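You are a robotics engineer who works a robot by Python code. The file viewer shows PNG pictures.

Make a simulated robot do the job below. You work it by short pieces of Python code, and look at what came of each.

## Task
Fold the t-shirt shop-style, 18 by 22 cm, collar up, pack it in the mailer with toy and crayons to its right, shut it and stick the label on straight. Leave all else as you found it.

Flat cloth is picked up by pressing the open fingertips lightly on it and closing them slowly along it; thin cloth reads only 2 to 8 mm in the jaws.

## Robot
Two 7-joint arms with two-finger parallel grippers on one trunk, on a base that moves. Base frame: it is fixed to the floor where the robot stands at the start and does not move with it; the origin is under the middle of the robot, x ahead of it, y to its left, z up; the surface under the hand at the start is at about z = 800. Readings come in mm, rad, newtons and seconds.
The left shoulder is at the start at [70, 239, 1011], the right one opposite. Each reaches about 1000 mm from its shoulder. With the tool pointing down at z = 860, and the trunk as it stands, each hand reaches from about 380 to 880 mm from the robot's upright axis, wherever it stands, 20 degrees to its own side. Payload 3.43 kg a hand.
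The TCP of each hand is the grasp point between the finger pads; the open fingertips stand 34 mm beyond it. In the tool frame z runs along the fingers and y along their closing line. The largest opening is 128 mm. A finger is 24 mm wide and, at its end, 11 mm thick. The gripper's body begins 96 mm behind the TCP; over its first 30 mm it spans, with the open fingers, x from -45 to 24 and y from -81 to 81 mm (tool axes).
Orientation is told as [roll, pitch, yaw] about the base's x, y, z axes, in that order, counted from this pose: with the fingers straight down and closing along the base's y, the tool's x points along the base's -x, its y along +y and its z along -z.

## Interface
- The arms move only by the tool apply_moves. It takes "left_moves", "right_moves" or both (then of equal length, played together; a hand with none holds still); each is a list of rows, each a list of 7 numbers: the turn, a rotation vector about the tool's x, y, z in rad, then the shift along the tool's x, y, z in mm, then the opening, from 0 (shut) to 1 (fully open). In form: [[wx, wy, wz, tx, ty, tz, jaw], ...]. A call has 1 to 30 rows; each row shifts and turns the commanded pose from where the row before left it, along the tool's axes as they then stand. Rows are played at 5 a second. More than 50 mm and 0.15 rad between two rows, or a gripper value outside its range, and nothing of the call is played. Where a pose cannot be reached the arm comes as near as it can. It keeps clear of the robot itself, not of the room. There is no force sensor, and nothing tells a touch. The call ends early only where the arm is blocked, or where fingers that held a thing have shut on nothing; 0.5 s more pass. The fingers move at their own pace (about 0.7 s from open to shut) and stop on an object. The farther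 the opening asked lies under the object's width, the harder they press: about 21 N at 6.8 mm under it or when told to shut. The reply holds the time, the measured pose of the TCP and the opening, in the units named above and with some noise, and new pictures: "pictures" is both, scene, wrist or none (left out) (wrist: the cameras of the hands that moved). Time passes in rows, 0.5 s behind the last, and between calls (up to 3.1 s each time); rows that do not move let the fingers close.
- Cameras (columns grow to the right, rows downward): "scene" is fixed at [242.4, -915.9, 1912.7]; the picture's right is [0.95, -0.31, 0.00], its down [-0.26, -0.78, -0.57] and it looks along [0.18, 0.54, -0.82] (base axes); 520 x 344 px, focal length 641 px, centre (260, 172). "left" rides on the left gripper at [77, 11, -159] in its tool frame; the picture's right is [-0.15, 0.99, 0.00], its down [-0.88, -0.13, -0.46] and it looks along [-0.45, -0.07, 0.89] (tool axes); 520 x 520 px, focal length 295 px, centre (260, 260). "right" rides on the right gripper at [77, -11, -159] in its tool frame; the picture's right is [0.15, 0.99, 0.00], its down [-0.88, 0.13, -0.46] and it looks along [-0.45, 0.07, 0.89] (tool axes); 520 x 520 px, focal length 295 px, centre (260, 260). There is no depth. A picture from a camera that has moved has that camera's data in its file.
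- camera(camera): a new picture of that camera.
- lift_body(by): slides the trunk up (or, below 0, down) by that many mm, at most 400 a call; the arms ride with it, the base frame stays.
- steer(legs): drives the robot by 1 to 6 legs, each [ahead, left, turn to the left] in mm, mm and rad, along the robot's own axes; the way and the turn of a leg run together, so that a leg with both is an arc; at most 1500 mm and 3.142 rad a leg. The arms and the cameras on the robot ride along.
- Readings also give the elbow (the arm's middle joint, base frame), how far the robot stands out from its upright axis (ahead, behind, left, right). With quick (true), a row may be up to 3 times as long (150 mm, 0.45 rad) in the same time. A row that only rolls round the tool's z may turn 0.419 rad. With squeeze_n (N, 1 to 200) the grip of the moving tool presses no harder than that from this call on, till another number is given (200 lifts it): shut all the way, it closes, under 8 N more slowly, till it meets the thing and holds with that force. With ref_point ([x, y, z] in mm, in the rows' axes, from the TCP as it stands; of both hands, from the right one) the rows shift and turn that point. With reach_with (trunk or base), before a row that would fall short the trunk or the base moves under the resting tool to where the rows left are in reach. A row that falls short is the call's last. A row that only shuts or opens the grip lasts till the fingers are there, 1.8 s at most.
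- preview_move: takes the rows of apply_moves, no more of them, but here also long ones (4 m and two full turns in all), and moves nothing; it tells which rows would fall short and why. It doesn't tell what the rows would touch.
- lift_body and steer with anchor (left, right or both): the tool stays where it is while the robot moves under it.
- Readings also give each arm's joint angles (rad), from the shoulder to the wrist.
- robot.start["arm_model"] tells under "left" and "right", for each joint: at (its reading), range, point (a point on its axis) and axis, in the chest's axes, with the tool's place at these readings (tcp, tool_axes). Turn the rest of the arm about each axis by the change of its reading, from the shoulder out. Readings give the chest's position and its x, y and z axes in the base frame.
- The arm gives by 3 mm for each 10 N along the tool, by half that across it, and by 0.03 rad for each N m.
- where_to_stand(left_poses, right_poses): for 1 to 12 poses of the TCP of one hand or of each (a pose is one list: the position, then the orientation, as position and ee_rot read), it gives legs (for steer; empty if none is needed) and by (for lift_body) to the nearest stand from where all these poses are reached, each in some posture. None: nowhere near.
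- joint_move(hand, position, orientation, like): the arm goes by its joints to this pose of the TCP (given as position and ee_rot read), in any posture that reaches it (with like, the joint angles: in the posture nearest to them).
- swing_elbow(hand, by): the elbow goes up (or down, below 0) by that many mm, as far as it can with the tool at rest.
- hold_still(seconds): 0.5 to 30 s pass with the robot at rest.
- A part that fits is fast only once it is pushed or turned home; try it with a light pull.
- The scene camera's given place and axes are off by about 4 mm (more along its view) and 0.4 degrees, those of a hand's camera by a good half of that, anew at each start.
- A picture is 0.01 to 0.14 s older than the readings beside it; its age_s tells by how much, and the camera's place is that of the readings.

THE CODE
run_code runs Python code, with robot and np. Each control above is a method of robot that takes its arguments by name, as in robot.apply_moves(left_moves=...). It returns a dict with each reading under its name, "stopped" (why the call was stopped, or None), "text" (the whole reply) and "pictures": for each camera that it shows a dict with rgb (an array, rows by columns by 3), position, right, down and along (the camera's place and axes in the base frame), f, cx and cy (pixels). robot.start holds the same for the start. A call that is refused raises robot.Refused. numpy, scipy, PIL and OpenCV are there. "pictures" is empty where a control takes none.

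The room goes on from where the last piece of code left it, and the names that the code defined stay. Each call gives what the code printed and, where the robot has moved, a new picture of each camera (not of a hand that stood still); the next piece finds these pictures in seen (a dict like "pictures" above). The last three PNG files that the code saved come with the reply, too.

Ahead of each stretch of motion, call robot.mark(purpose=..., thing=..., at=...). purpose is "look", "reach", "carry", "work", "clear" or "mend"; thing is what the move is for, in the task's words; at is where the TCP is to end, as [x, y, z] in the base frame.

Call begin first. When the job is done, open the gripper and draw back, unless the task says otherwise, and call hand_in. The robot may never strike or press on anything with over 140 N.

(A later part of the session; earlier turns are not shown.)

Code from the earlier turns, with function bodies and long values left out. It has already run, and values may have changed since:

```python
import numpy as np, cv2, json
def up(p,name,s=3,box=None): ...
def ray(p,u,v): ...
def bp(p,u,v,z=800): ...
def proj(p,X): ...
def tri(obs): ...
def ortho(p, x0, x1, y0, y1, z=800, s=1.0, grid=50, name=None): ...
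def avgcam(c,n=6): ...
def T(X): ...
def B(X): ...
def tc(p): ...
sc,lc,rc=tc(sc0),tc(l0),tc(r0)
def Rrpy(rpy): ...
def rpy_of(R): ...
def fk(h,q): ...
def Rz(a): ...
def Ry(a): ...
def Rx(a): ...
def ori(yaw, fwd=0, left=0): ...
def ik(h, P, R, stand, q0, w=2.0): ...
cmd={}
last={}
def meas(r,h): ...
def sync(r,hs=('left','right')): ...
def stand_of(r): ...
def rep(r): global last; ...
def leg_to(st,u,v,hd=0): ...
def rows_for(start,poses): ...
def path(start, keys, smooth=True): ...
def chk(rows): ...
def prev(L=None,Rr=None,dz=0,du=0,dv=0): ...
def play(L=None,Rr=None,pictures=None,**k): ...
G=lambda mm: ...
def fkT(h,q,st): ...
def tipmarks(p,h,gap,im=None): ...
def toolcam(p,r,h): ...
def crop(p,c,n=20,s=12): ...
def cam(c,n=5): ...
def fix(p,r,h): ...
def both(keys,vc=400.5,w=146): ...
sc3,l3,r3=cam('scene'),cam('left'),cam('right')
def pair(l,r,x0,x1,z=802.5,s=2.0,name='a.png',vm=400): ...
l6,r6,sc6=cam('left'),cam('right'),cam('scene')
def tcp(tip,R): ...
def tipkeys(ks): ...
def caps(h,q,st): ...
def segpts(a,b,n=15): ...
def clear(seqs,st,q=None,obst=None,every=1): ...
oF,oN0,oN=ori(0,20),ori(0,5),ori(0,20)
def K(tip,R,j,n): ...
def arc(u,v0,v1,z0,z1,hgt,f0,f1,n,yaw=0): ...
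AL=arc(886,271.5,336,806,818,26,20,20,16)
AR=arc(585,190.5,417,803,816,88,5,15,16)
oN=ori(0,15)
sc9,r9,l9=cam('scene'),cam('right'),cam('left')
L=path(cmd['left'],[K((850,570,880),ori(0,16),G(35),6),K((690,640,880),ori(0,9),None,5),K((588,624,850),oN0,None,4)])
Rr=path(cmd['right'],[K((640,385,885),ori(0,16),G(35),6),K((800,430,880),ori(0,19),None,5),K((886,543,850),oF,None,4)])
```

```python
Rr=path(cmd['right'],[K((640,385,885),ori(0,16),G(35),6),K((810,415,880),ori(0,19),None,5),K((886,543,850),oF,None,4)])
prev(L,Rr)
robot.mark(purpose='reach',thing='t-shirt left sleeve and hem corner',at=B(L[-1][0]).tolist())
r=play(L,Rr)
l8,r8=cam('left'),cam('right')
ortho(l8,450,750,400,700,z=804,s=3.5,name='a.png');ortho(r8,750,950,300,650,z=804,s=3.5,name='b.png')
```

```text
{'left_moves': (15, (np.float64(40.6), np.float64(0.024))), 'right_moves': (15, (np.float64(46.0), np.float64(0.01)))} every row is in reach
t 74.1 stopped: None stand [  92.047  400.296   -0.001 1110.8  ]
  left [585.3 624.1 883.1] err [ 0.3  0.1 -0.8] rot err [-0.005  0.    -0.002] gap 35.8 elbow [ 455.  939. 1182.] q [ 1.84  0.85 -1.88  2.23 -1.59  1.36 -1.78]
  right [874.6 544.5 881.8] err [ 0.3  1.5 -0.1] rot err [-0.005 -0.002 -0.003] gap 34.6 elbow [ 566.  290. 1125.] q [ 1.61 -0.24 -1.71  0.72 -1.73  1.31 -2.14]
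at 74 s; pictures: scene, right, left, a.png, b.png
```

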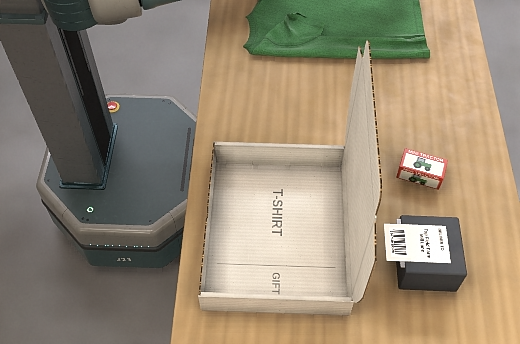

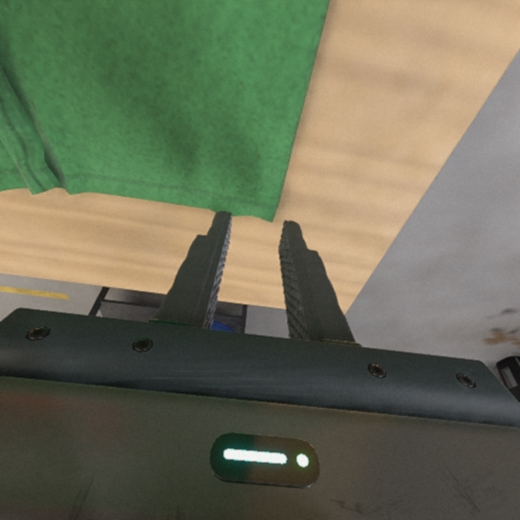

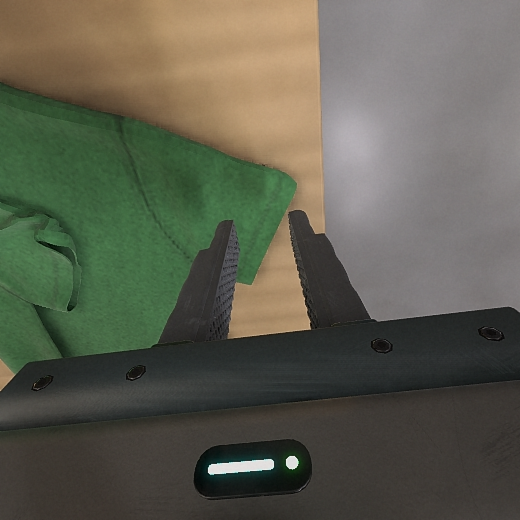

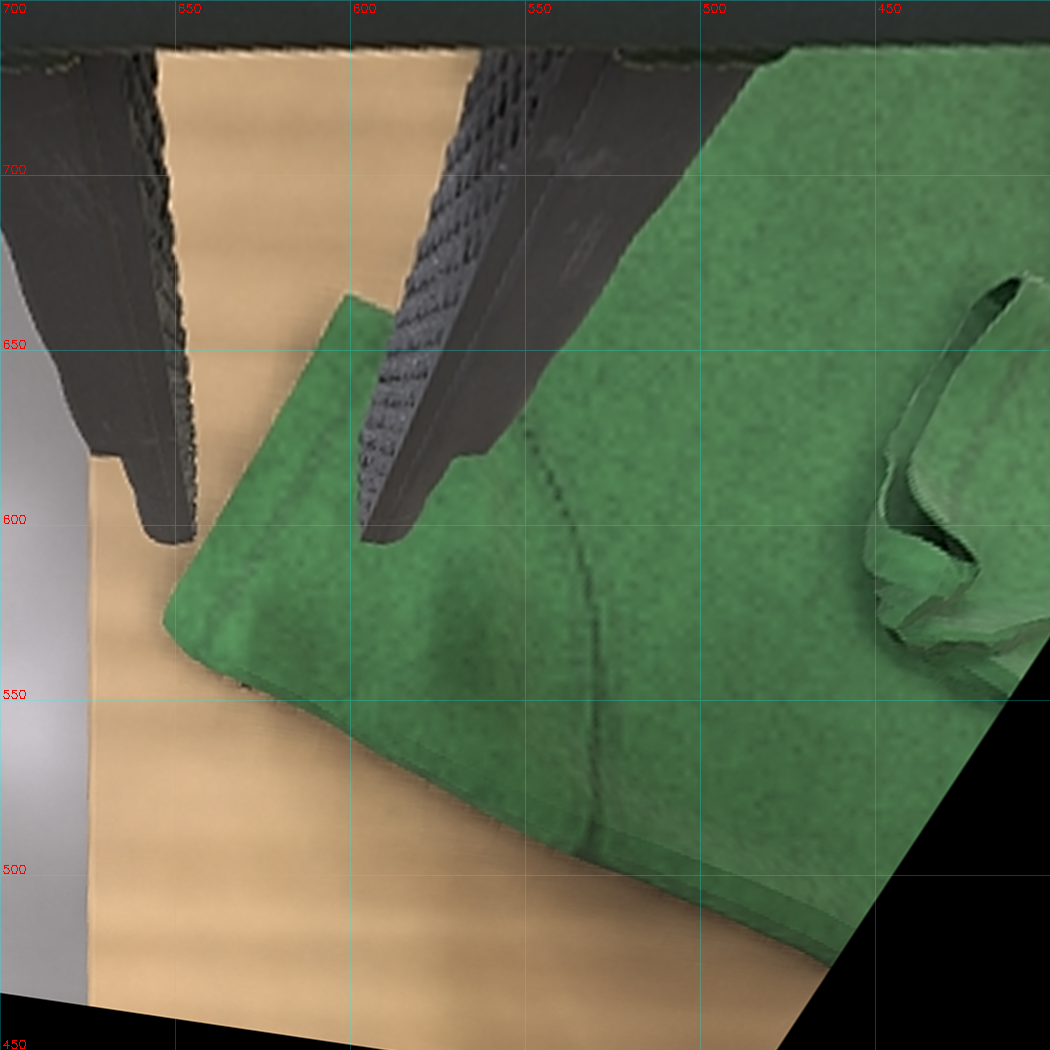

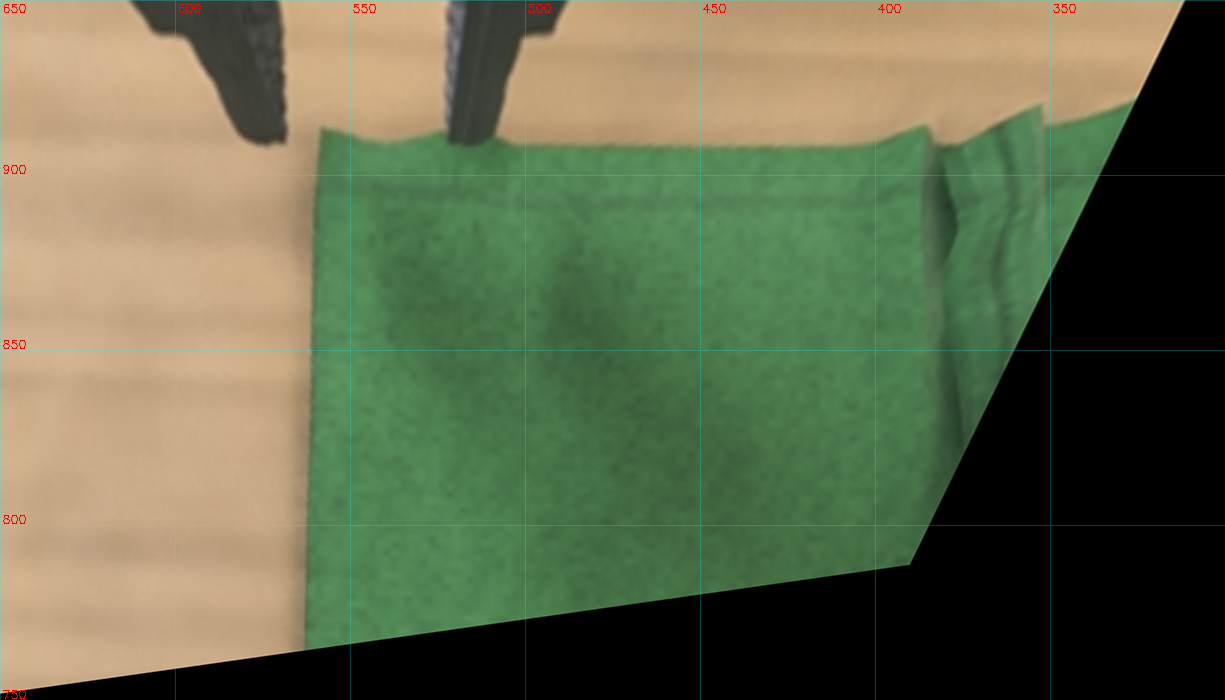

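```python
def pinch(h,u,v,z,R,dv,g=35,hov=11):
    return path(cmd[h],[K((u,v,z+hov),R,G(g),2),K((u,v,z),R,None,3),K((u,v,z),R,None,1)])+[(tcp((u,v+dv*k/6,z),R),R,G(g-(g-4)*k/6)) for k in range(1,7)]+[(tcp((u,v+dv,z),R),R,0)]
L=pinch('left',585,625.5,801.2,oN0,-14);Rr=pinch('right',886,541,804.2,oF,-14)
robot.mark(purpose='work',thing='t-shirt left side (pinch)',at=B(L[-1][0]).tolist())
r=play(L,Rr)
if r['left_finger_gap']>1.8 and r['right_finger_gap']>1.8:
    AR=arc(886,527,468,806,818,25,20,20,16);AL=arc(585,611.5,385,803,826,84,5,15,16)
    robot.mark(purpose='work',thing='t-shirt left side (fold)',at=B(AL[-1][0]).tolist())
    r=play(AL,AR)
    sc9,r9,l9=cam('scene'),cam('right'),cam('left')
    up(sc9,'a.png',6,(240,0,450,90));ortho(l9,430,760,260,590,z=810,s=3,name='b.png');ortho(r9,740,950,290,560,z=810,s=3,name='c.png')
```

```text
t 77.3 stopped: None stand [  90.851  400.075   -0.001 1110.9  ]
  left [582.5 611.8 836.9] err [0.5 0.3 1.8] rot err [-0.002 -0.002 -0.006] gap 2.6 elbow [ 471.  928. 1154.] q [ 1.74  0.82 -1.9   2.23 -1.7   1.32 -1.72]
  right [873.8 528.7 837.8] err [-0.6  1.7  1.7] rot err [-0.004 -0.002  0.   ] gap 4.2 elbow [ 572.  272. 1101.] q [ 1.56 -0.19 -1.74  0.78 -1.76  1.25 -2.11]
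t 81.1 stopped: None stand [  92.31   398.689   -0.001 1111.1  ]
  left [576.4 384.1 858.3] err [ 0.2 -0.9 -0.5] rot err [-0.002 -0.003  0.001] gap 2.6 elbow [ 575.  700. 1189.] q [ 1.78  0.22 -1.86  2.13 -1.79  1.35 -1.19]
  right [874.  468.4 850. ] err [-0.4  0.4  0.1] rot err [-0.004  0.    -0.001] gap 4.2 elbow [ 584.  202. 1116.] q [ 1.6  -0.03 -1.74  1.   -1.77  1.26 -2.06]
at 81 s; pictures: scene, right, left, a.png, b.png, c.png
```

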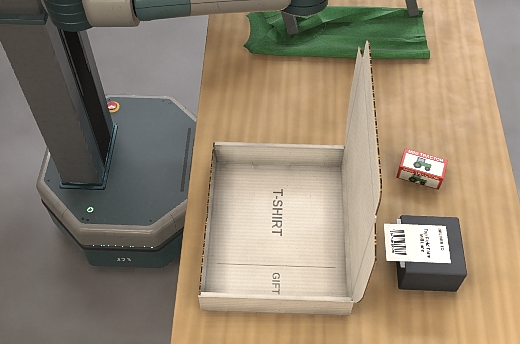

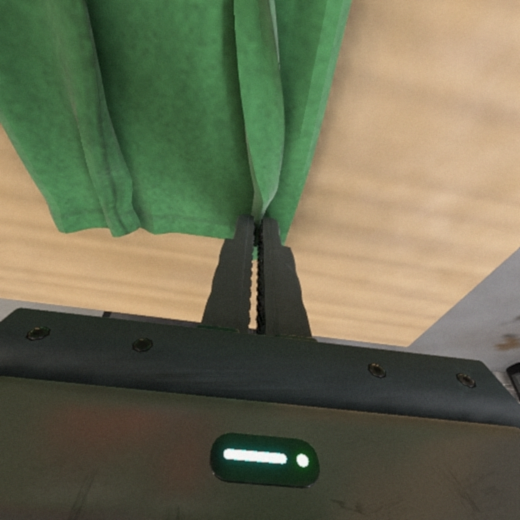

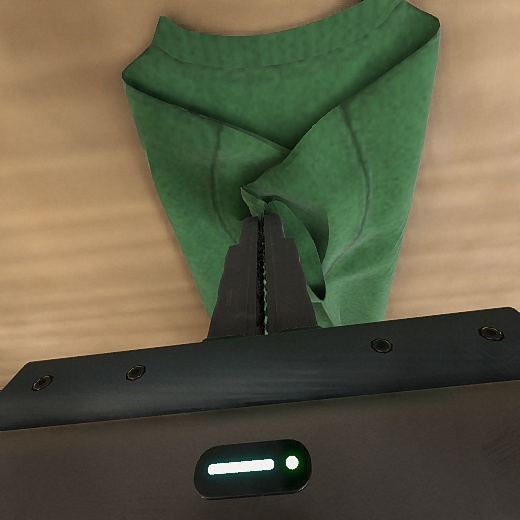

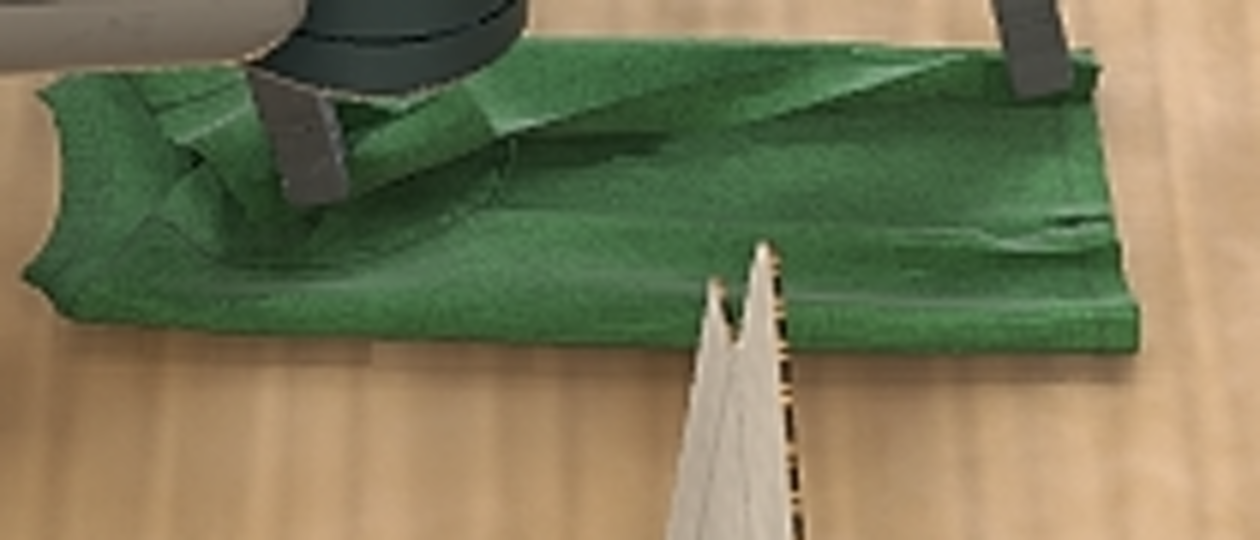

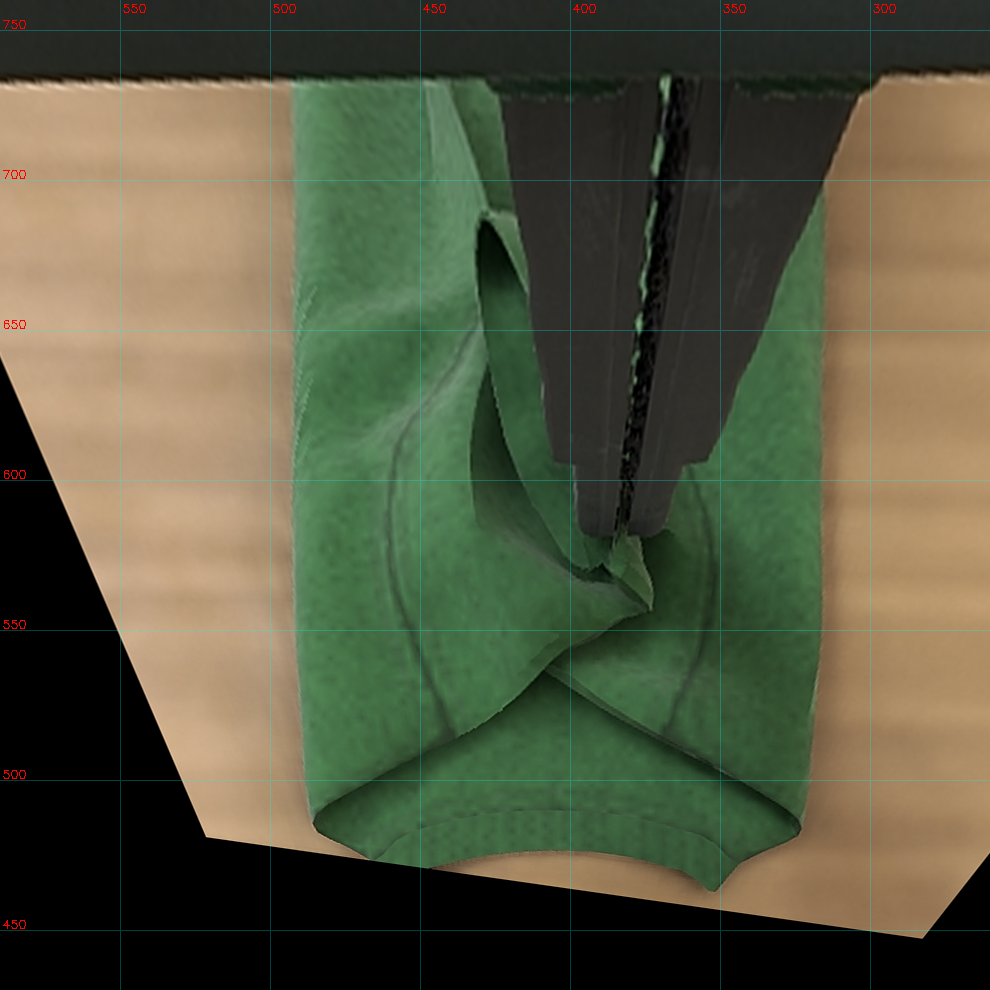

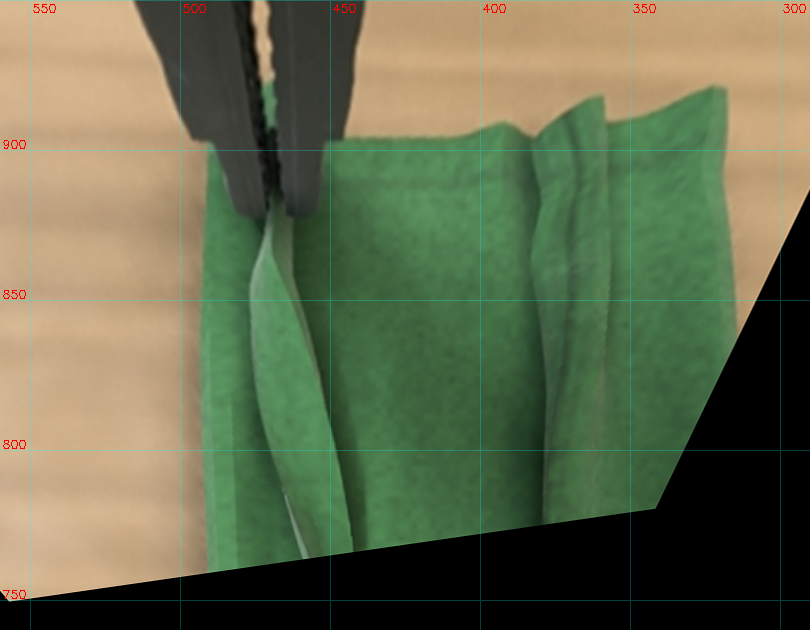

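```python
Rr=path(cmd['right'],[K((886,456,817),oF,G(24),3),K((886,418,816.5),oF,G(24),5),K((880,395,860),oF,G(30),3)])
L=path(cmd['left'],[K((587,373,824),oN,G(24),3),K((592,338,823),oN,G(24),5),K((590,345,880),oN,G(30),3)])
prev(L,Rr)
robot.mark(purpose='clear',thing='t-shirt left side',at=B(L[-1][0]).tolist())
r=play(L,Rr)
sc9,r9,l9=cam('scene'),cam('right'),cam('left')
up(sc9,'a.png',6,(240,0,450,90));ortho(l9,430,800,260,590,z=810,s=3,name='b.png');ortho(r9,740,950,270,540,z=810,s=3,name='c.png')
```

```text
{'left_moves': (11, (np.float64(26.8), np.float64(0.0))), 'right_moves': (11, (np.float64(21.7), np.float64(0.0)))} every row is in reach
t 83.9 stopped: None stand [  92.387  398.185   -0.001 1111.   ]
  left [580.8 344.  912.2] err [-0.4 -1.  -0.6] rot err [-0.002 -0.     0.001] gap 28.5 elbow [ 572.  669. 1219.] q [ 1.84  0.15 -1.76  2.04 -1.66  1.4  -1.24]
  right [868.6 394.4 892.1] err [ 0.2 -0.6  0.2] rot err [-0.002  0.002  0.001] gap 28.2 elbow [ 584.  123. 1147.] q [ 1.66  0.16 -1.73  1.21 -1.74  1.3  -2.05]
at 84 s; pictures: scene, right, left, a.png, b.png, c.png
```

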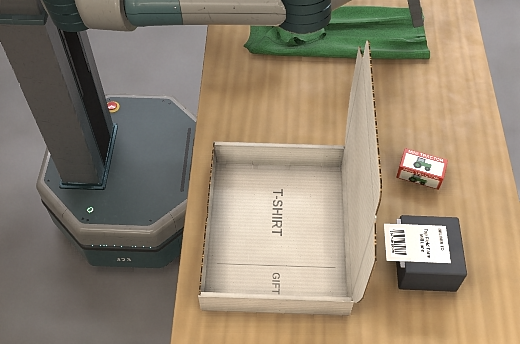

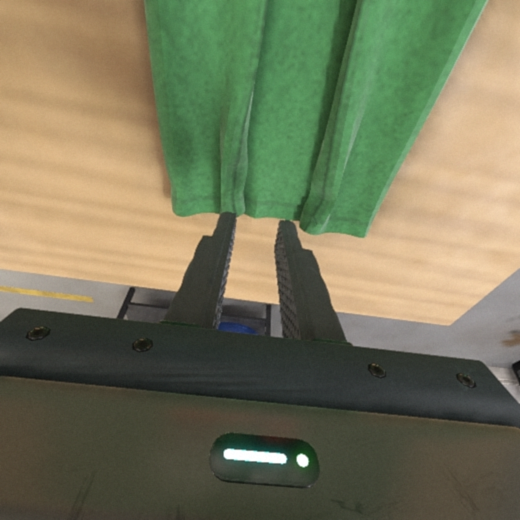

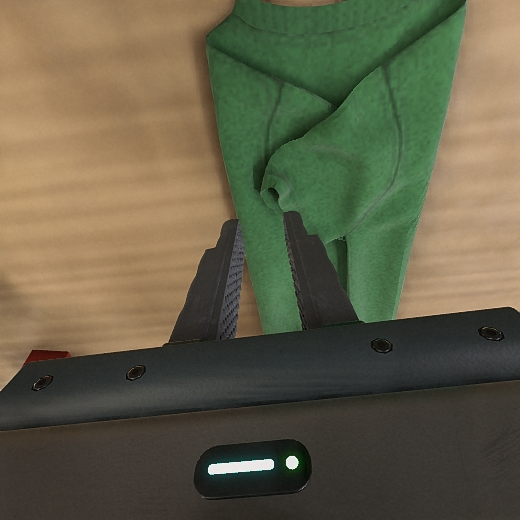

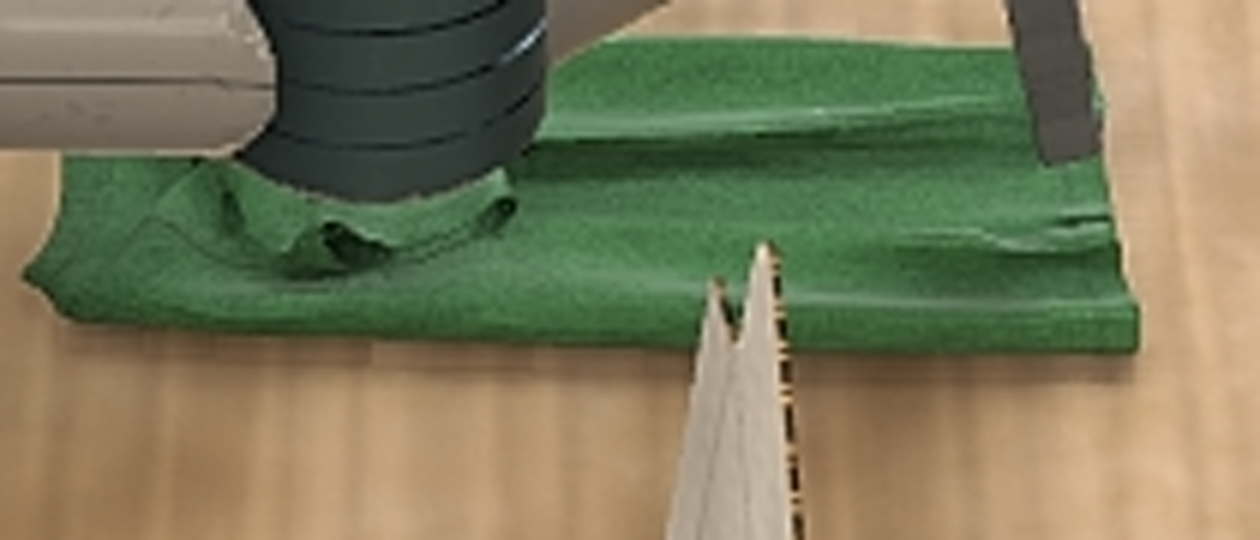

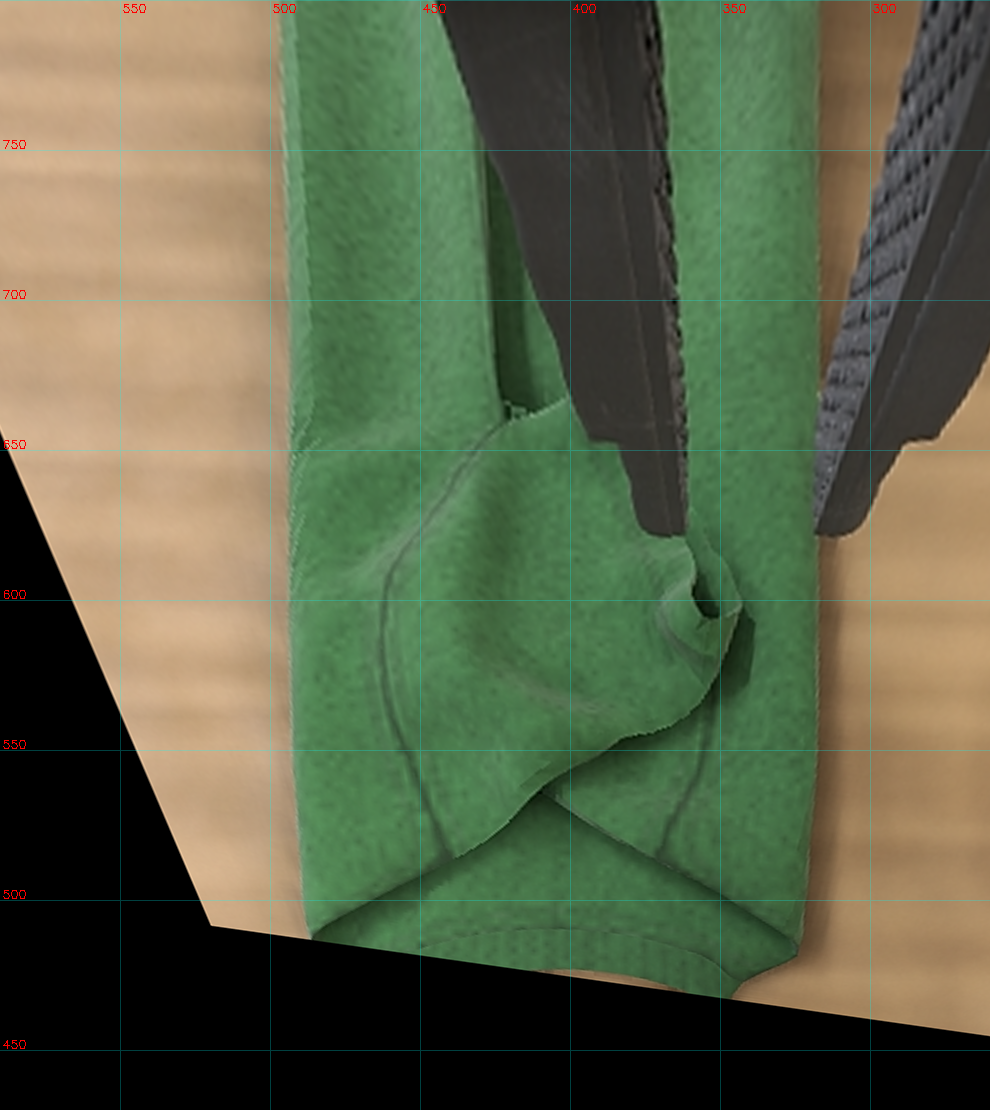

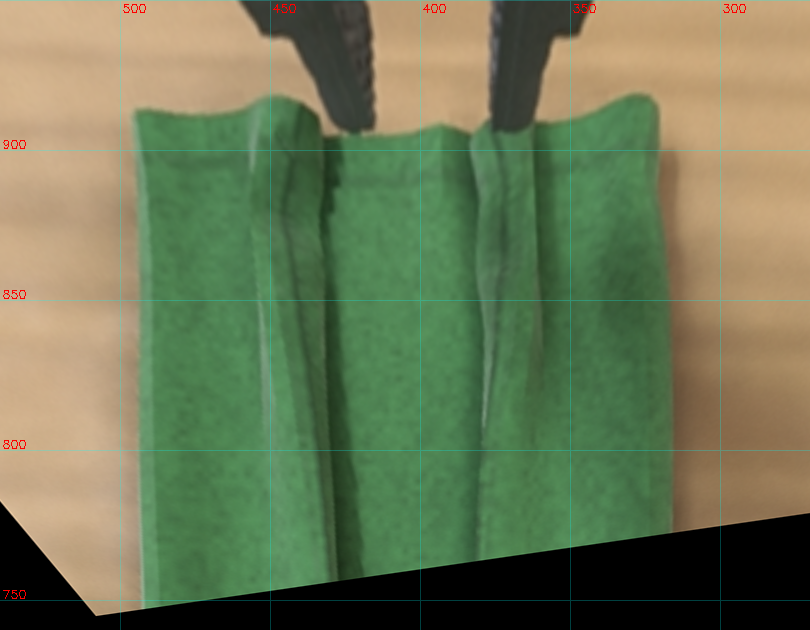

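```python
def oS(s,f=0,t=14): return ori(90*s,f,-t*s)   # s=+1 left hand, fingers lean inward
L=path(cmd['left'],[K((540,450,885),ori(35,8,-6),G(40),6),K((497,472,850),oS(1),G(42),8)])
Rr=path(cmd['right'],[K((760,290,885),ori(-35,12,6),G(40),6),K((497,337,850),oS(-1),G(42),8)])
prev(L,Rr);q=clear({'left':L,'right':Rr},stand_of(last),every=1)
def arcu(s,v,u0,u1,z0,z1,hgt,f0,f1,n):
    out=[]
    for k in range(1,n+1):
        t=k/n;th=np.pi*t;R=oS(s,f0+(f1-f0)*t)
        out.append((tcp((u0+(u1-u0)*(1-np.cos(th))/2,v,z0+(z1-z0)*t+hgt*np.sin(th)),R),R,0))
    return out
AL=arcu(1,472,515,862,808,828,130,0,3,10);AR=arcu(-1,337,515,862,808,828,130,0,3,10)
prev(L+AL,Rr+AR);q=clear({'left':AL,'right':AR},stand_of(last),q=q)
```

```text
{'left_moves': (14, (np.float64(25.8), np.float64(0.123))), 'right_moves': (14, (np.float64(41.8), np.float64(0.125)))} every row is in reach
0 arms 100.0 ('body', 'fore') obst 55.0 ('right', 'fore') ik [0. 0.] elb [ 572.  698. 1216.] [ 581.   92. 1150.]
1 arms 110.0 ('body', 'cam') obst 43.0 ('right', 'fore') ik [0. 0.] elb [ 567.  725. 1215.] [ 575.   60. 1153.]
2 arms 99.0 ('body', 'cam') obst 36.0 ('right', 'fore') ik [0. 0.] elb [ 562.  751. 1212.] [ 566.   30. 1156.]
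3 arms 95.0 ('body', 'cam') obst 32.0 ('right', 'fore') ik [0. 0.] elb [ 555.  775. 1209.] [ 557.    4. 1157.]
4 arms 95.0 ('body', 'cam') obst 32.0 ('right', 'fore') ik [0. 0.] elb [ 549.  795. 1205.] [ 548.  -17. 1157.]
5 arms 93.0 ('body', 'cam') obst 37.0 ('right', 'fore') ik [0. 0.] elb [ 543.  810. 1201.] [ 540.  -33. 1156.]
6 arms 86.0 ('body', 'cam') obst 44.0 ('right', 'fore') ik [0. 0.] elb [ 540.  818. 1199.] [ 536.  -41. 1157.]
7 arms 81.0 ('body', 'cam') obst 52.0 ('right', 'fore') ik [0. 0.] elb [ 537.  827. 1195.] [ 531.  -50. 1156.]
8 arms 80.0 ('body', 'cam') obst 62.0 ('right', 'fore') ik [0. 0.] elb [ 534.  835. 1190.] [ 526.  -59. 1155.]
9 arms 83.0 ('body', 'cam') obst 74.0 ('right', 'fore') ik [0. 0.] elb [ 530.  844. 1184.] [ 521.  -66. 1153.]
10 arms 88.0 ('body', 'cam') obst 88.0 ('right', 'fore') ik [0. 0.] elb [ 527.  852. 1177.] [ 518.  -72. 1150.]
11 arms 66.0 ('cam', 'cam') obst 103.0 ('right', 'fore') ik [0. 0.] elb [ 524.  859. 1170.] [ 517.  -75. 1145.]
12 arms 45.0 ('cam', 'cam') obst 114.0 ('right', 'upper') ik [0. 0.] elb [ 521.  866. 1161.] [ 518.  -73. 1139.]
13 arms 31.0 ('cam', 'cam') obst 108.0 ('right', 'upper') ik [0. 0.] elb [ 518.  872. 1153.] [ 524.  -65. 1130.]
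{'left_moves': (24, (np.float64(54.1), np.float64(0.123))), 'right_moves': (24, (np.float64(54.1), np.float64(0.125)))} every row is in reach
0 arms 31.0 ('cam', 'cam') obst 109.0 ('right', 'upper') ik [0. 0.] elb [ 518.  873. 1152.] [ 524.  -66. 1129.]
1 arms 31.0 ('cam', 'cam') obst 110.0 ('right', 'fore') ik [0. 0.] elb [ 514.  873. 1173.] [ 522.  -66. 1152.]
2 arms 31.0 ('cam', 'cam') obst 99.0 ('right', 'fore') ik [0. 0.] elb [ 515.  869. 1187.] [ 523.  -61. 1167.]
3 arms 31.0 ('cam', 'cam') obst 83.0 ('right', 'fore') ik [0. 0.] elb [ 521.  857. 1192.] [ 529.  -50. 1174.]
4 arms 31.0 ('cam', 'cam') obst 63.0 ('right', 'fore') ik [0. 0.] elb [ 531.  840. 1191.] [ 538.  -32. 1174.]
5 arms 31.0 ('cam', 'cam') obst 44.0 ('right', 'fore') ik [0. 0.] elb [ 544.  816. 1184.] [ 550.   -9. 1168.]
6 arms 31.0 ('cam', 'cam') obst 26.0 ('right', 'fore') ik [0. 0.] elb [ 557.  790. 1171.] [ 561.   16. 1157.]
7 arms 31.0 ('cam', 'cam') obst 17.0 ('right', 'fore') ik [0. 0.] elb [ 568.  765. 1153.] [ 571.   42. 1141.]
8 arms 31.0 ('cam', 'cam') obst 18.0 ('right', 'fore') ik [0. 0.] elb [ 575.  746. 1132.] [ 577.   61. 1122.]
9 arms 31.0 ('cam', 'cam') obst 21.0 ('right', 'fore') ik [0. 0.] elb [ 577.  739. 1111.] [ 578.   68. 1100.]
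at 84 s; pictures: scene
```

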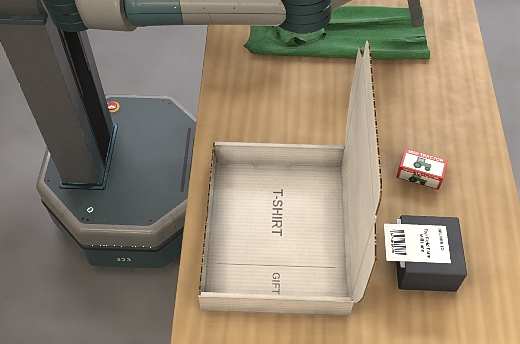

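```python
def bpu(p,u,v,U):
    o,d=ray(p,u,v);return o+d*(U-o[0])/d[0]
up(r3,'a.png',8,(270,240,400,360))
for U in (686,690,694):
    print(U,[bpu(sc,a/3,b/3,U).round() for a,b in [(1080,140),(1085,172),(1103,122),(1145,570),(1127,650),(1128,780),(1085,900)]])
print([bpu(r3,a,b,690).round() for a,b in [(300,270),(335,280),(367,317),(367,345)]])
```

```text
686 [array([ 686.,   17., 1135.]), array([ 686.,  -15., 1142.]), array([ 686.,  -39., 1203.]), array([ 686., -318., 1205.]), array([ 686., -325., 1148.]), array([ 686., -380., 1125.]), array([ 686., -375.,  978.])]
690 [array([ 690.,   38., 1114.]), array([ 690.,    6., 1121.]), array([ 690.,  -19., 1183.]), array([ 690., -305., 1185.]), array([ 690., -313., 1127.]), array([ 690., -369., 1103.]), array([ 690., -364.,  952.])]
694 [array([ 694.,   60., 1093.]), array([ 694.,   26., 1100.]), array([ 694.,    1., 1164.]), array([ 694., -292., 1166.]), array([ 694., -300., 1106.]), array([ 694., -358., 1082.]), array([ 694., -353.,  926.])]
[array([690.,  16., 875.]), array([ 690.,   66., 1000.]), array([ 690.,   57., 1101.]), array([ 690.,   15., 1121.])]
at 84 s; pictures: a.png
```

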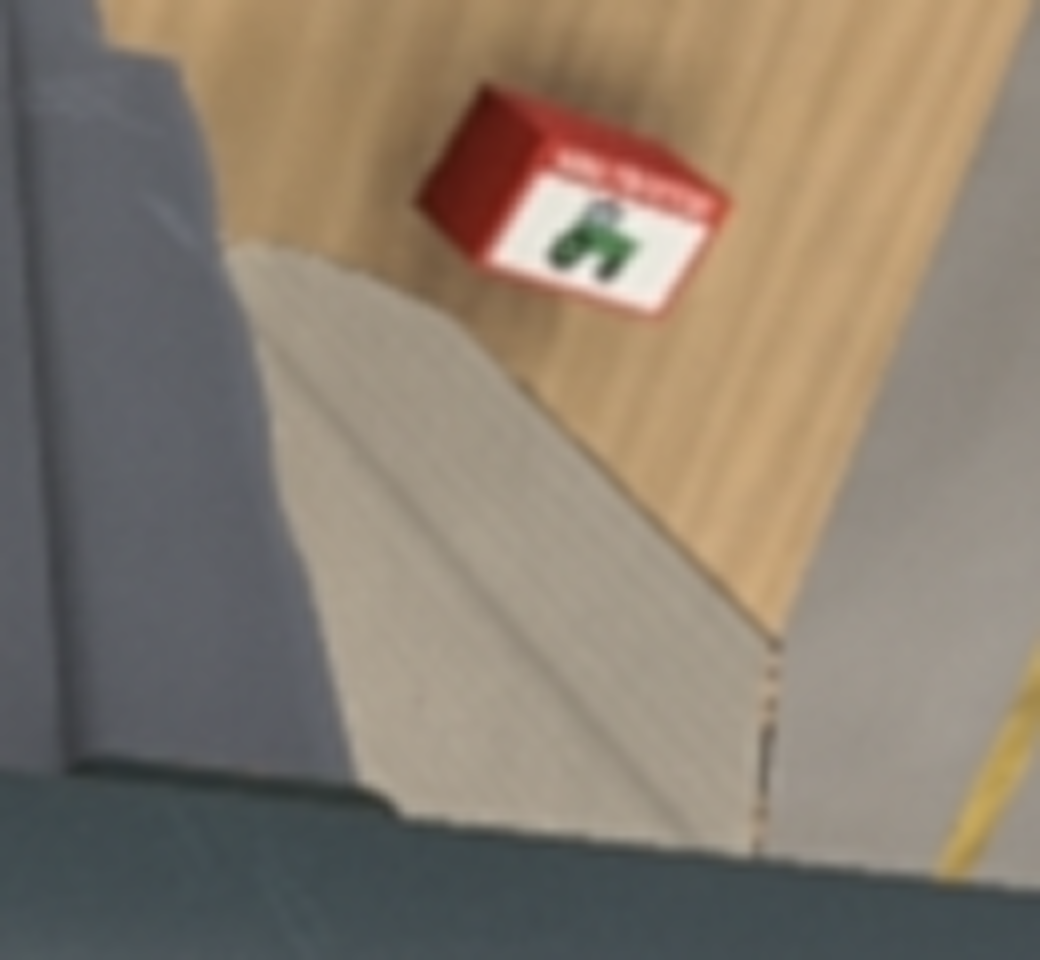

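```python
print(tri([(sc,1080/3,140/3),(r3,367.6,320.5)]))
print('toy',tri([(sc,1216/3,444/3),(r3,270+545/8,240+135/8)]),tri([(sc,1344/3,478/3),(r3,270+732/8,240+203/8)]),tri([(sc,1198/3,502/3),(r3,270+480/8,240+263/8)]),tri([(sc,1328/3,538/3),(r3,270+660/8,240+322/8)]))
LID=np.array([[690,v,z] for v in np.linspace(-380,55,24) for z in np.linspace(870,1120,14)]+[[690,v,z] for v in np.linspace(-325,0,18) for z in (1150,1188)],float)
L=path(cmd['left'],[K((540,450,885),ori(35,8,-6),G(40),6),K((497,472,850),oS(1),G(42),8)])
Rr=path(cmd['right'],[K((740,315,885),ori(-35,12,5),G(40),6),K((497,337,850),oS(-1),G(42),8)])
prev(L,Rr);q=clear({'left':L,'right':Rr},stand_of(last),every=2)
```

```text
(array([ 692.317,   50.399, 1102.131]), [array([ 0. , -0.1]), array([-0.1,  0. ])])
toy (array([818.558,  26.867, 837.335]), [array([-0.3,  0.2]), array([ 0.2, -0. ])]) (array([902.92 ,  -0.889, 838.805]), [array([-0.4,  0.2]), array([ 0.3, -0. ])]) (array([804.404, -20.581, 837.213]), [array([ 1. , -0.6]), array([-1. ,  0.1])]) (array([887.944, -48.423, 837.48 ]), [array([ 0.5, -0.4]), array([-0.5,  0.1])])
{'left_moves': (14, (np.float64(25.8), np.float64(0.123))), 'right_moves': (14, (np.float64(34.5), np.float64(0.126)))} every row is in reach
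0 arms 96.0 ('body', 'fore') obst 61.0 ('right', 'upper') ik [0. 0.] elb [ 572.  698. 1216.] [ 582.   95. 1151.]
2 arms 82.0 ('body', 'cam') obst 53.0 ('right', 'fore') ik [0. 0.] elb [ 562.  751. 1212.] [ 569.   41. 1158.]
4 arms 65.0 ('body', 'cam') obst 53.0 ('right', 'fore') ik [0. 0.] elb [ 549.  795. 1205.] [ 554.   -2. 1161.]
6 arms 51.0 ('body', 'cam') obst 64.0 ('right', 'fore') ik [0. 0.] elb [ 540.  818. 1199.] [ 544.  -25. 1160.]
8 arms 51.0 ('body', 'cam') obst 78.0 ('right', 'fore') ik [0. 0.] elb [ 534.  835. 1190.] [ 536.  -41. 1158.]
10 arms 64.0 ('cam', 'cam') obst 96.0 ('right', 'fore') ik [0. 0.] elb [ 527.  852. 1177.] [ 528.  -56. 1151.]
12 arms 35.0 ('cam', 'cam') obst 109.0 ('right', 'upper') ik [0. 0.] elb [ 521.  866. 1161.] [ 524.  -65. 1138.]
13 arms 31.0 ('cam', 'cam') obst 108.0 ('right', 'upper') ik [0. 0.] elb [ 518.  872. 1153.] [ 524.  -65. 1128.]
at 84 s; pictures: scene
```

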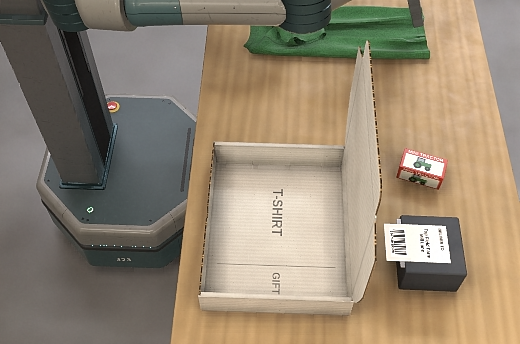

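```python
robot.mark(purpose='reach',thing='t-shirt shoulders',at=B(L[-1][0]).tolist())
r=play(L,Rr)
l8,r8=cam('left'),cam('right')
a=ortho(l8,420,640,400,540,z=810,s=4.5);b=ortho(r8,420,640,270,400,z=810,s=4.5);up(np.hstack([a,b]),'a.png',1)
```

```text
t 88.1 stopped: None stand [  91.276  398.315   -0.001 1106.6  ]
  left [497.5 479.6 882.3] err [ 0.5 -0.6 -0.7] rot err [ 0.     0.002 -0.004] gap 42.6 elbow [ 515.  872. 1153.] q [ 1.71  0.65 -1.71  2.39 -1.58  1.21  0.17]
  right [497.4 328.4 882.9] err [ 0.4 -0.4 -0.1] rot err [-0.    -0.002 -0.   ] gap 40.3 elbow [ 522.  -65. 1132.] q [ 1.64  0.62 -1.63  2.38 -1.6   1.27  0.19]
at 88 s; pictures: scene, right, left, a.png
```

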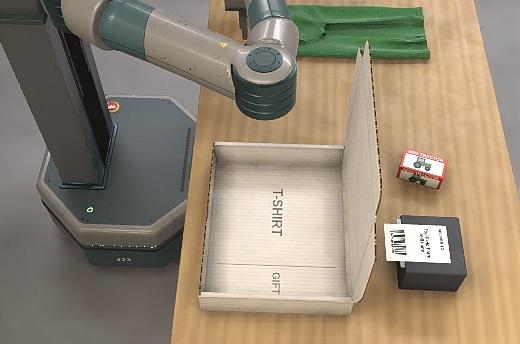

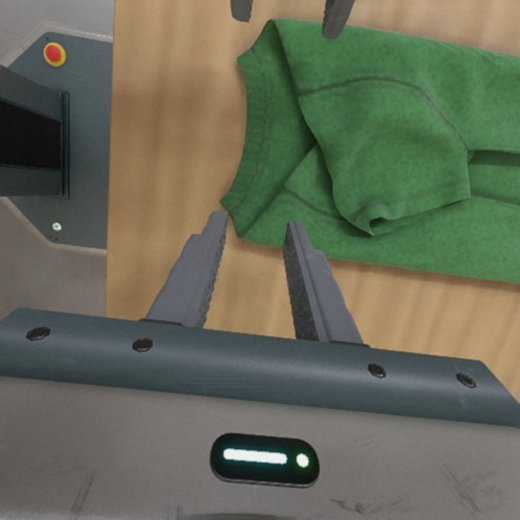

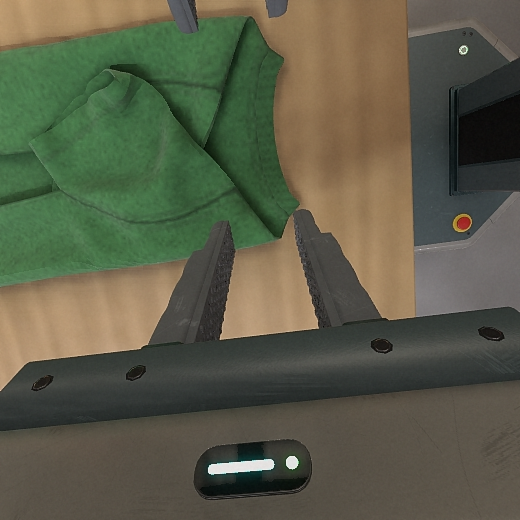

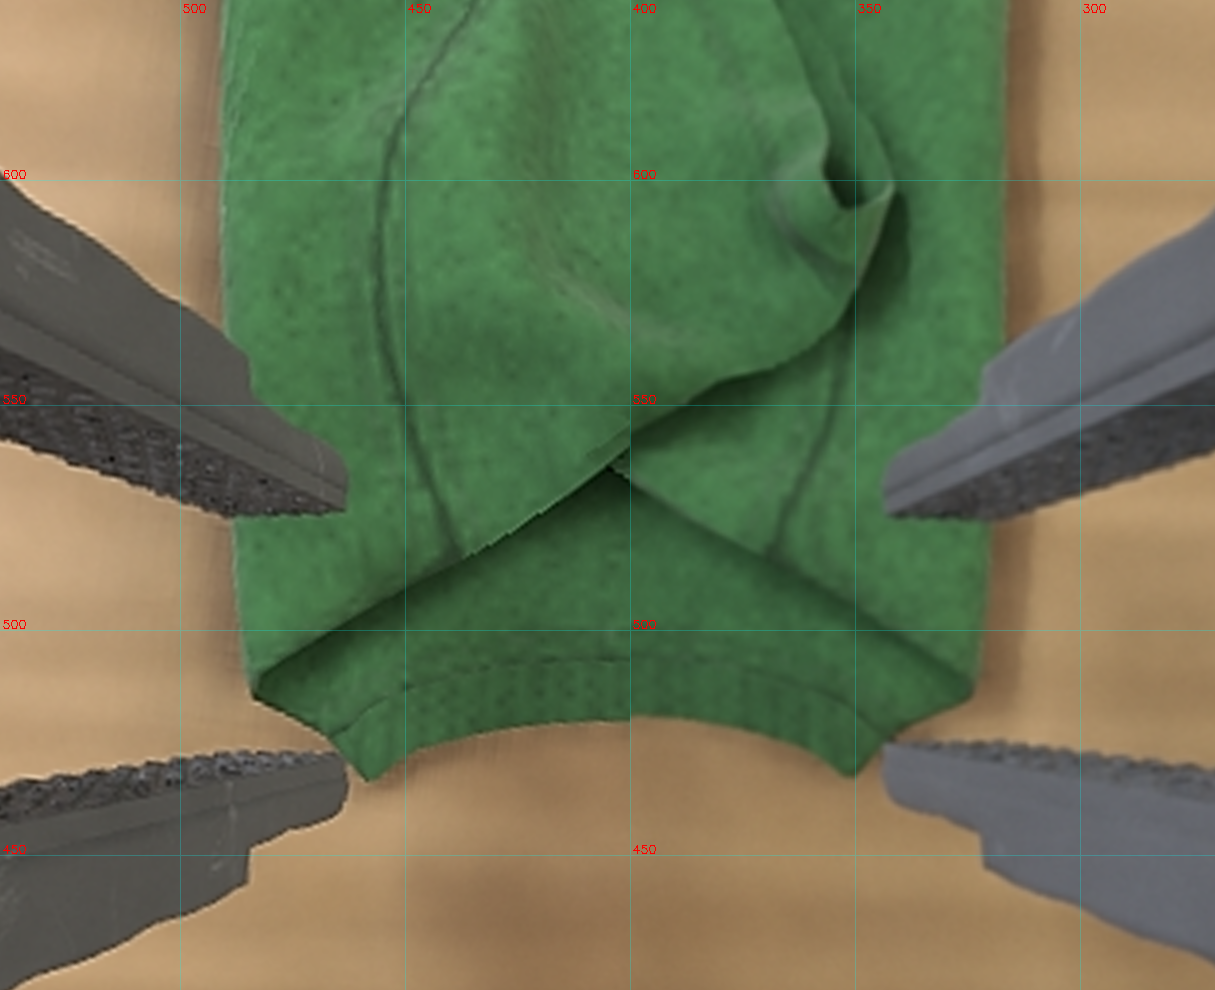

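```python
def pinchu(h,u,v,z,R,du,g=40,g1=6,hov=18):
    return path(cmd[h],[K((u,v,z+hov),R,G(g),2),K((u,v,z),R,None,4),K((u,v,z),R,None,1)])+[(tcp((u+du*k/6,v,z),R),R,G(g-(g-g1)*k/6)) for k in range(1,7)]+[(tcp((u+du,v,z),R),R,0)]
L=pinchu('left',503,470,804.8,oS(1),15);Rr=pinchu('right',503,338,804.8,oS(-1),15)
robot.mark(purpose='work',thing='t-shirt shoulders (pinch)',at=B(L[-1][0]).tolist())
r=play(L,Rr)
```

```text
t 96.1 stopped: None stand [  90.234  398.256   -0.001 1106.7  ]
  left [517.8 477.9 839.4] err [-0.2 -0.4  1.6] rot err [-0.006 -0.002 -0.005] gap 5.8 elbow [ 518.  871. 1118.] q [ 1.62  0.65 -1.75  2.33 -1.68  1.18  0.11]
  right [517.8 330.1 839.8] err [-0.2  0.4  2. ] rot err [-0.    -0.002  0.003] gap 7.0 elbow [ 524.  -64. 1098.] q [ 1.56  0.62 -1.68  2.31 -1.69  1.25  0.13]
at 96 s; pictures: scene, right, left
```

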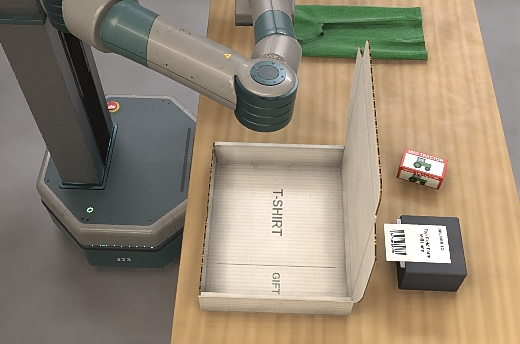

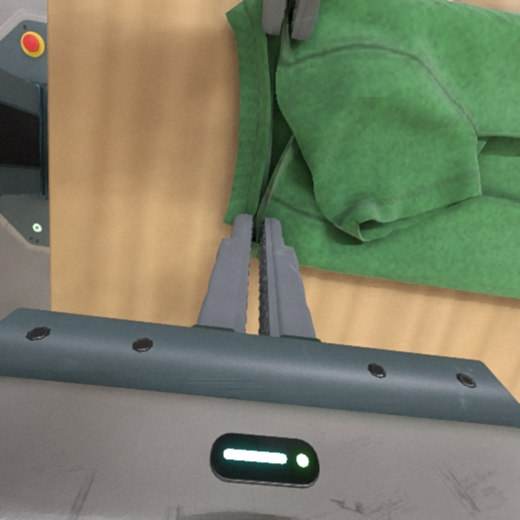

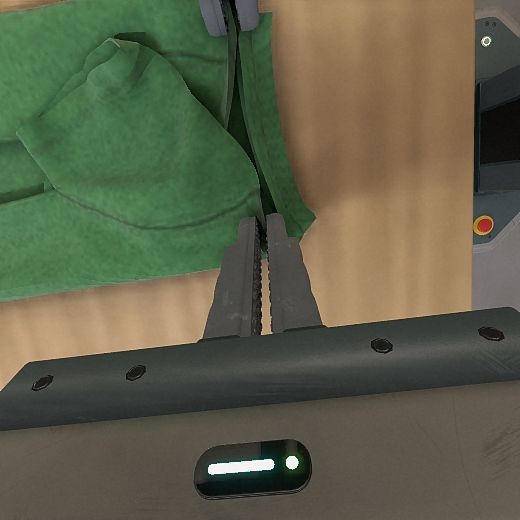

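```python
AL=arcu(1,470,518,855,808,830,125,0,5,22);AR=arcu(-1,338,518,855,808,830,125,0,5,22)
prev(AL,AR);q=clear({'left':AL,'right':AR},stand_of(last),every=3)
robot.mark(purpose='work',thing='t-shirt (fold in half)',at=B(AL[-1][0]).tolist())
r=play(AL[:12],AR[:12])
sc9=cam('scene');up(sc9,'a.png',6,(240,0,450,90))
```

```text
{'left_moves': (22, (np.float64(24.0), np.float64(0.004))), 'right_moves': (22, (np.float64(24.0), np.float64(0.004)))} every row is in reach
0 arms 28.0 ('cam', 'cam') obst 110.0 ('right', 'upper') ik [0. 0.] elb [ 519.  871. 1131.] [ 523.  -65. 1112.]
3 arms 28.0 ('cam', 'cam') obst 112.0 ('right', 'upper') ik [0. 0.] elb [ 514.  872. 1164.] [ 521.  -65. 1146.]
6 arms 28.0 ('cam', 'cam') obst 102.0 ('right', 'fore') ik [0. 0.] elb [ 515.  865. 1183.] [ 522.  -59. 1166.]
9 arms 28.0 ('cam', 'cam') obst 81.0 ('right', 'fore') ik [0. 0.] elb [ 524.  848. 1187.] [ 531.  -41. 1172.]
12 arms 28.0 ('cam', 'cam') obst 57.0 ('right', 'fore') ik [0. 0.] elb [ 540.  821. 1181.] [ 545.  -14. 1167.]
15 arms 27.0 ('cam', 'cam') obst 35.0 ('right', 'fore') ik [0. 0.] elb [ 556.  788. 1163.] [ 560.   18. 1151.]
18 arms 27.0 ('cam', 'cam') obst 24.0 ('right', 'fore') ik [0. 0.] elb [ 568.  761. 1138.] [ 570.   45. 1128.]
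21 arms 27.0 ('cam', 'cam') obst 26.0 ('right', 'fore') ik [0. 0.] elb [ 572.  751. 1111.] [ 573.   55. 1101.]
t 99.2 stopped: None stand [  91.874  398.425   -0.001 1107.2  ]
  left [708.5 478.5 976.3] err [-0.4  0.2 -0.4] rot err [-0.006  0.001 -0.001] gap 2.6 elbow [ 531.  833. 1188.] q [ 1.78  0.55 -1.61  1.72 -1.33  1.36 -0.4 ]
  right [708.9 329.8 977.4] err [-0.   0.   0.7] rot err [-0.001 -0.001  0.002] gap 6.1 elbow [ 538.  -26. 1175.] q [ 1.74  0.52 -1.55  1.7  -1.37  1.41 -0.38]
at 99 s; pictures: scene, right, left, a.png
```

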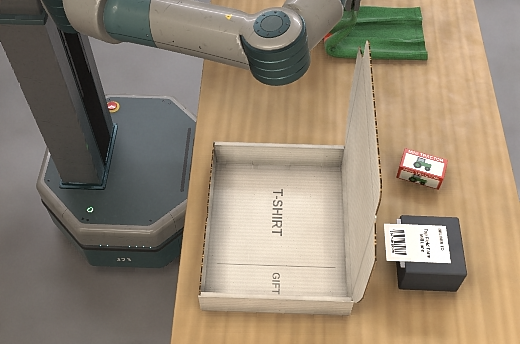

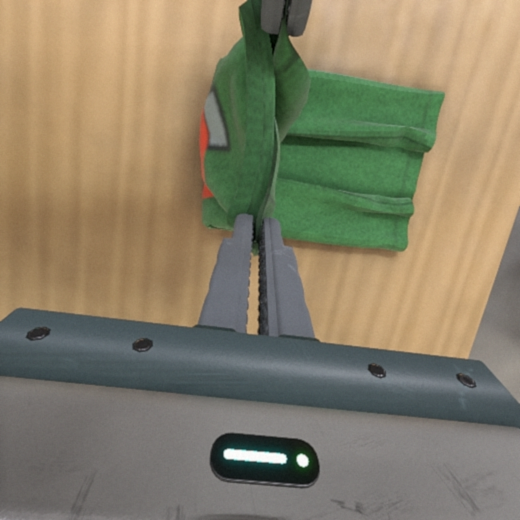

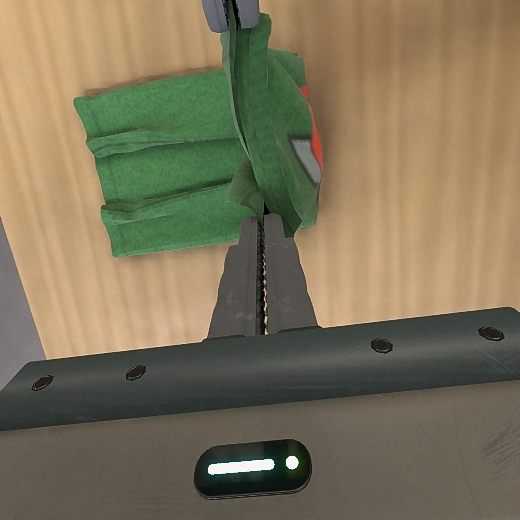

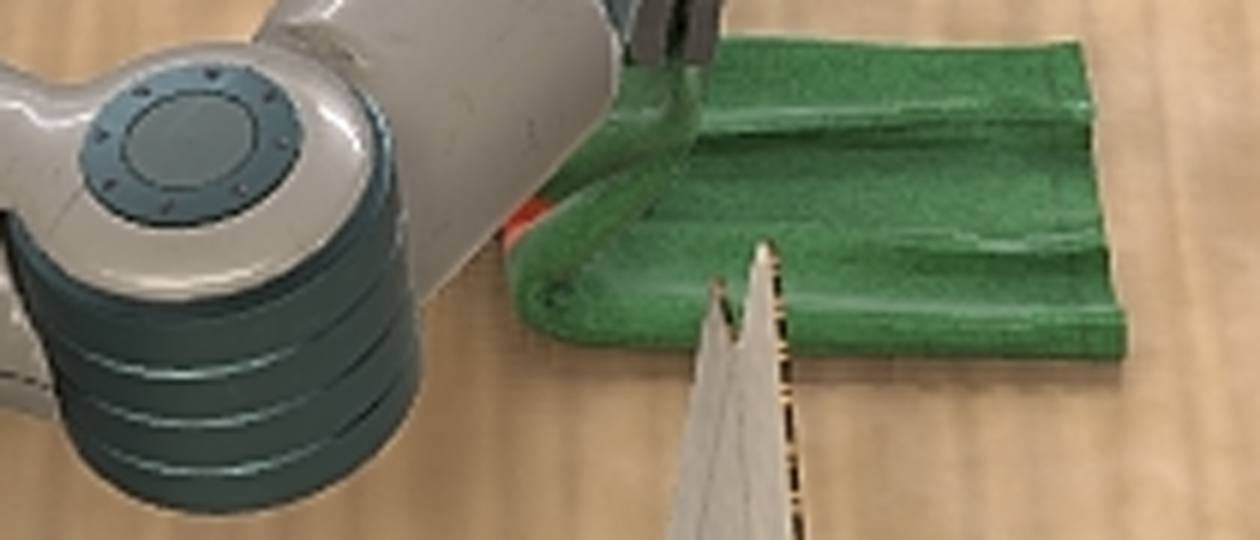

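```python
r=play(AL[12:],AR[12:])
sc9,r9,l9=cam('scene'),cam('right'),cam('left')
up(sc9,'a.png',7,(300,0,460,90))
a=ortho(l9,660,960,400,540,z=825,s=3.5);b=ortho(r9,660,960,270,400,z=825,s=3.5);up(np.hstack([a,b]),'b.png',1)
```

```text
t 102.1 stopped: None stand [  92.763  398.321   -0.001 1107.   ]
  left [852.6 477.6 863.4] err [ 0.6 -0.6  0.5] rot err [ 0.001  0.    -0.001] gap 2.6 elbow [ 570.  754. 1115.] q [ 1.6   0.35 -1.66  1.16 -1.41  1.27 -0.77]
  right [852.3 330.2 864. ] err [0.3 0.4 1.1] rot err [-0.005 -0.002 -0.   ] gap 6.1 elbow [ 572.   50. 1103.] q [ 1.56  0.33 -1.59  1.15 -1.48  1.31 -0.75]
at 102 s; pictures: scene, right, left, a.png, b.png
```

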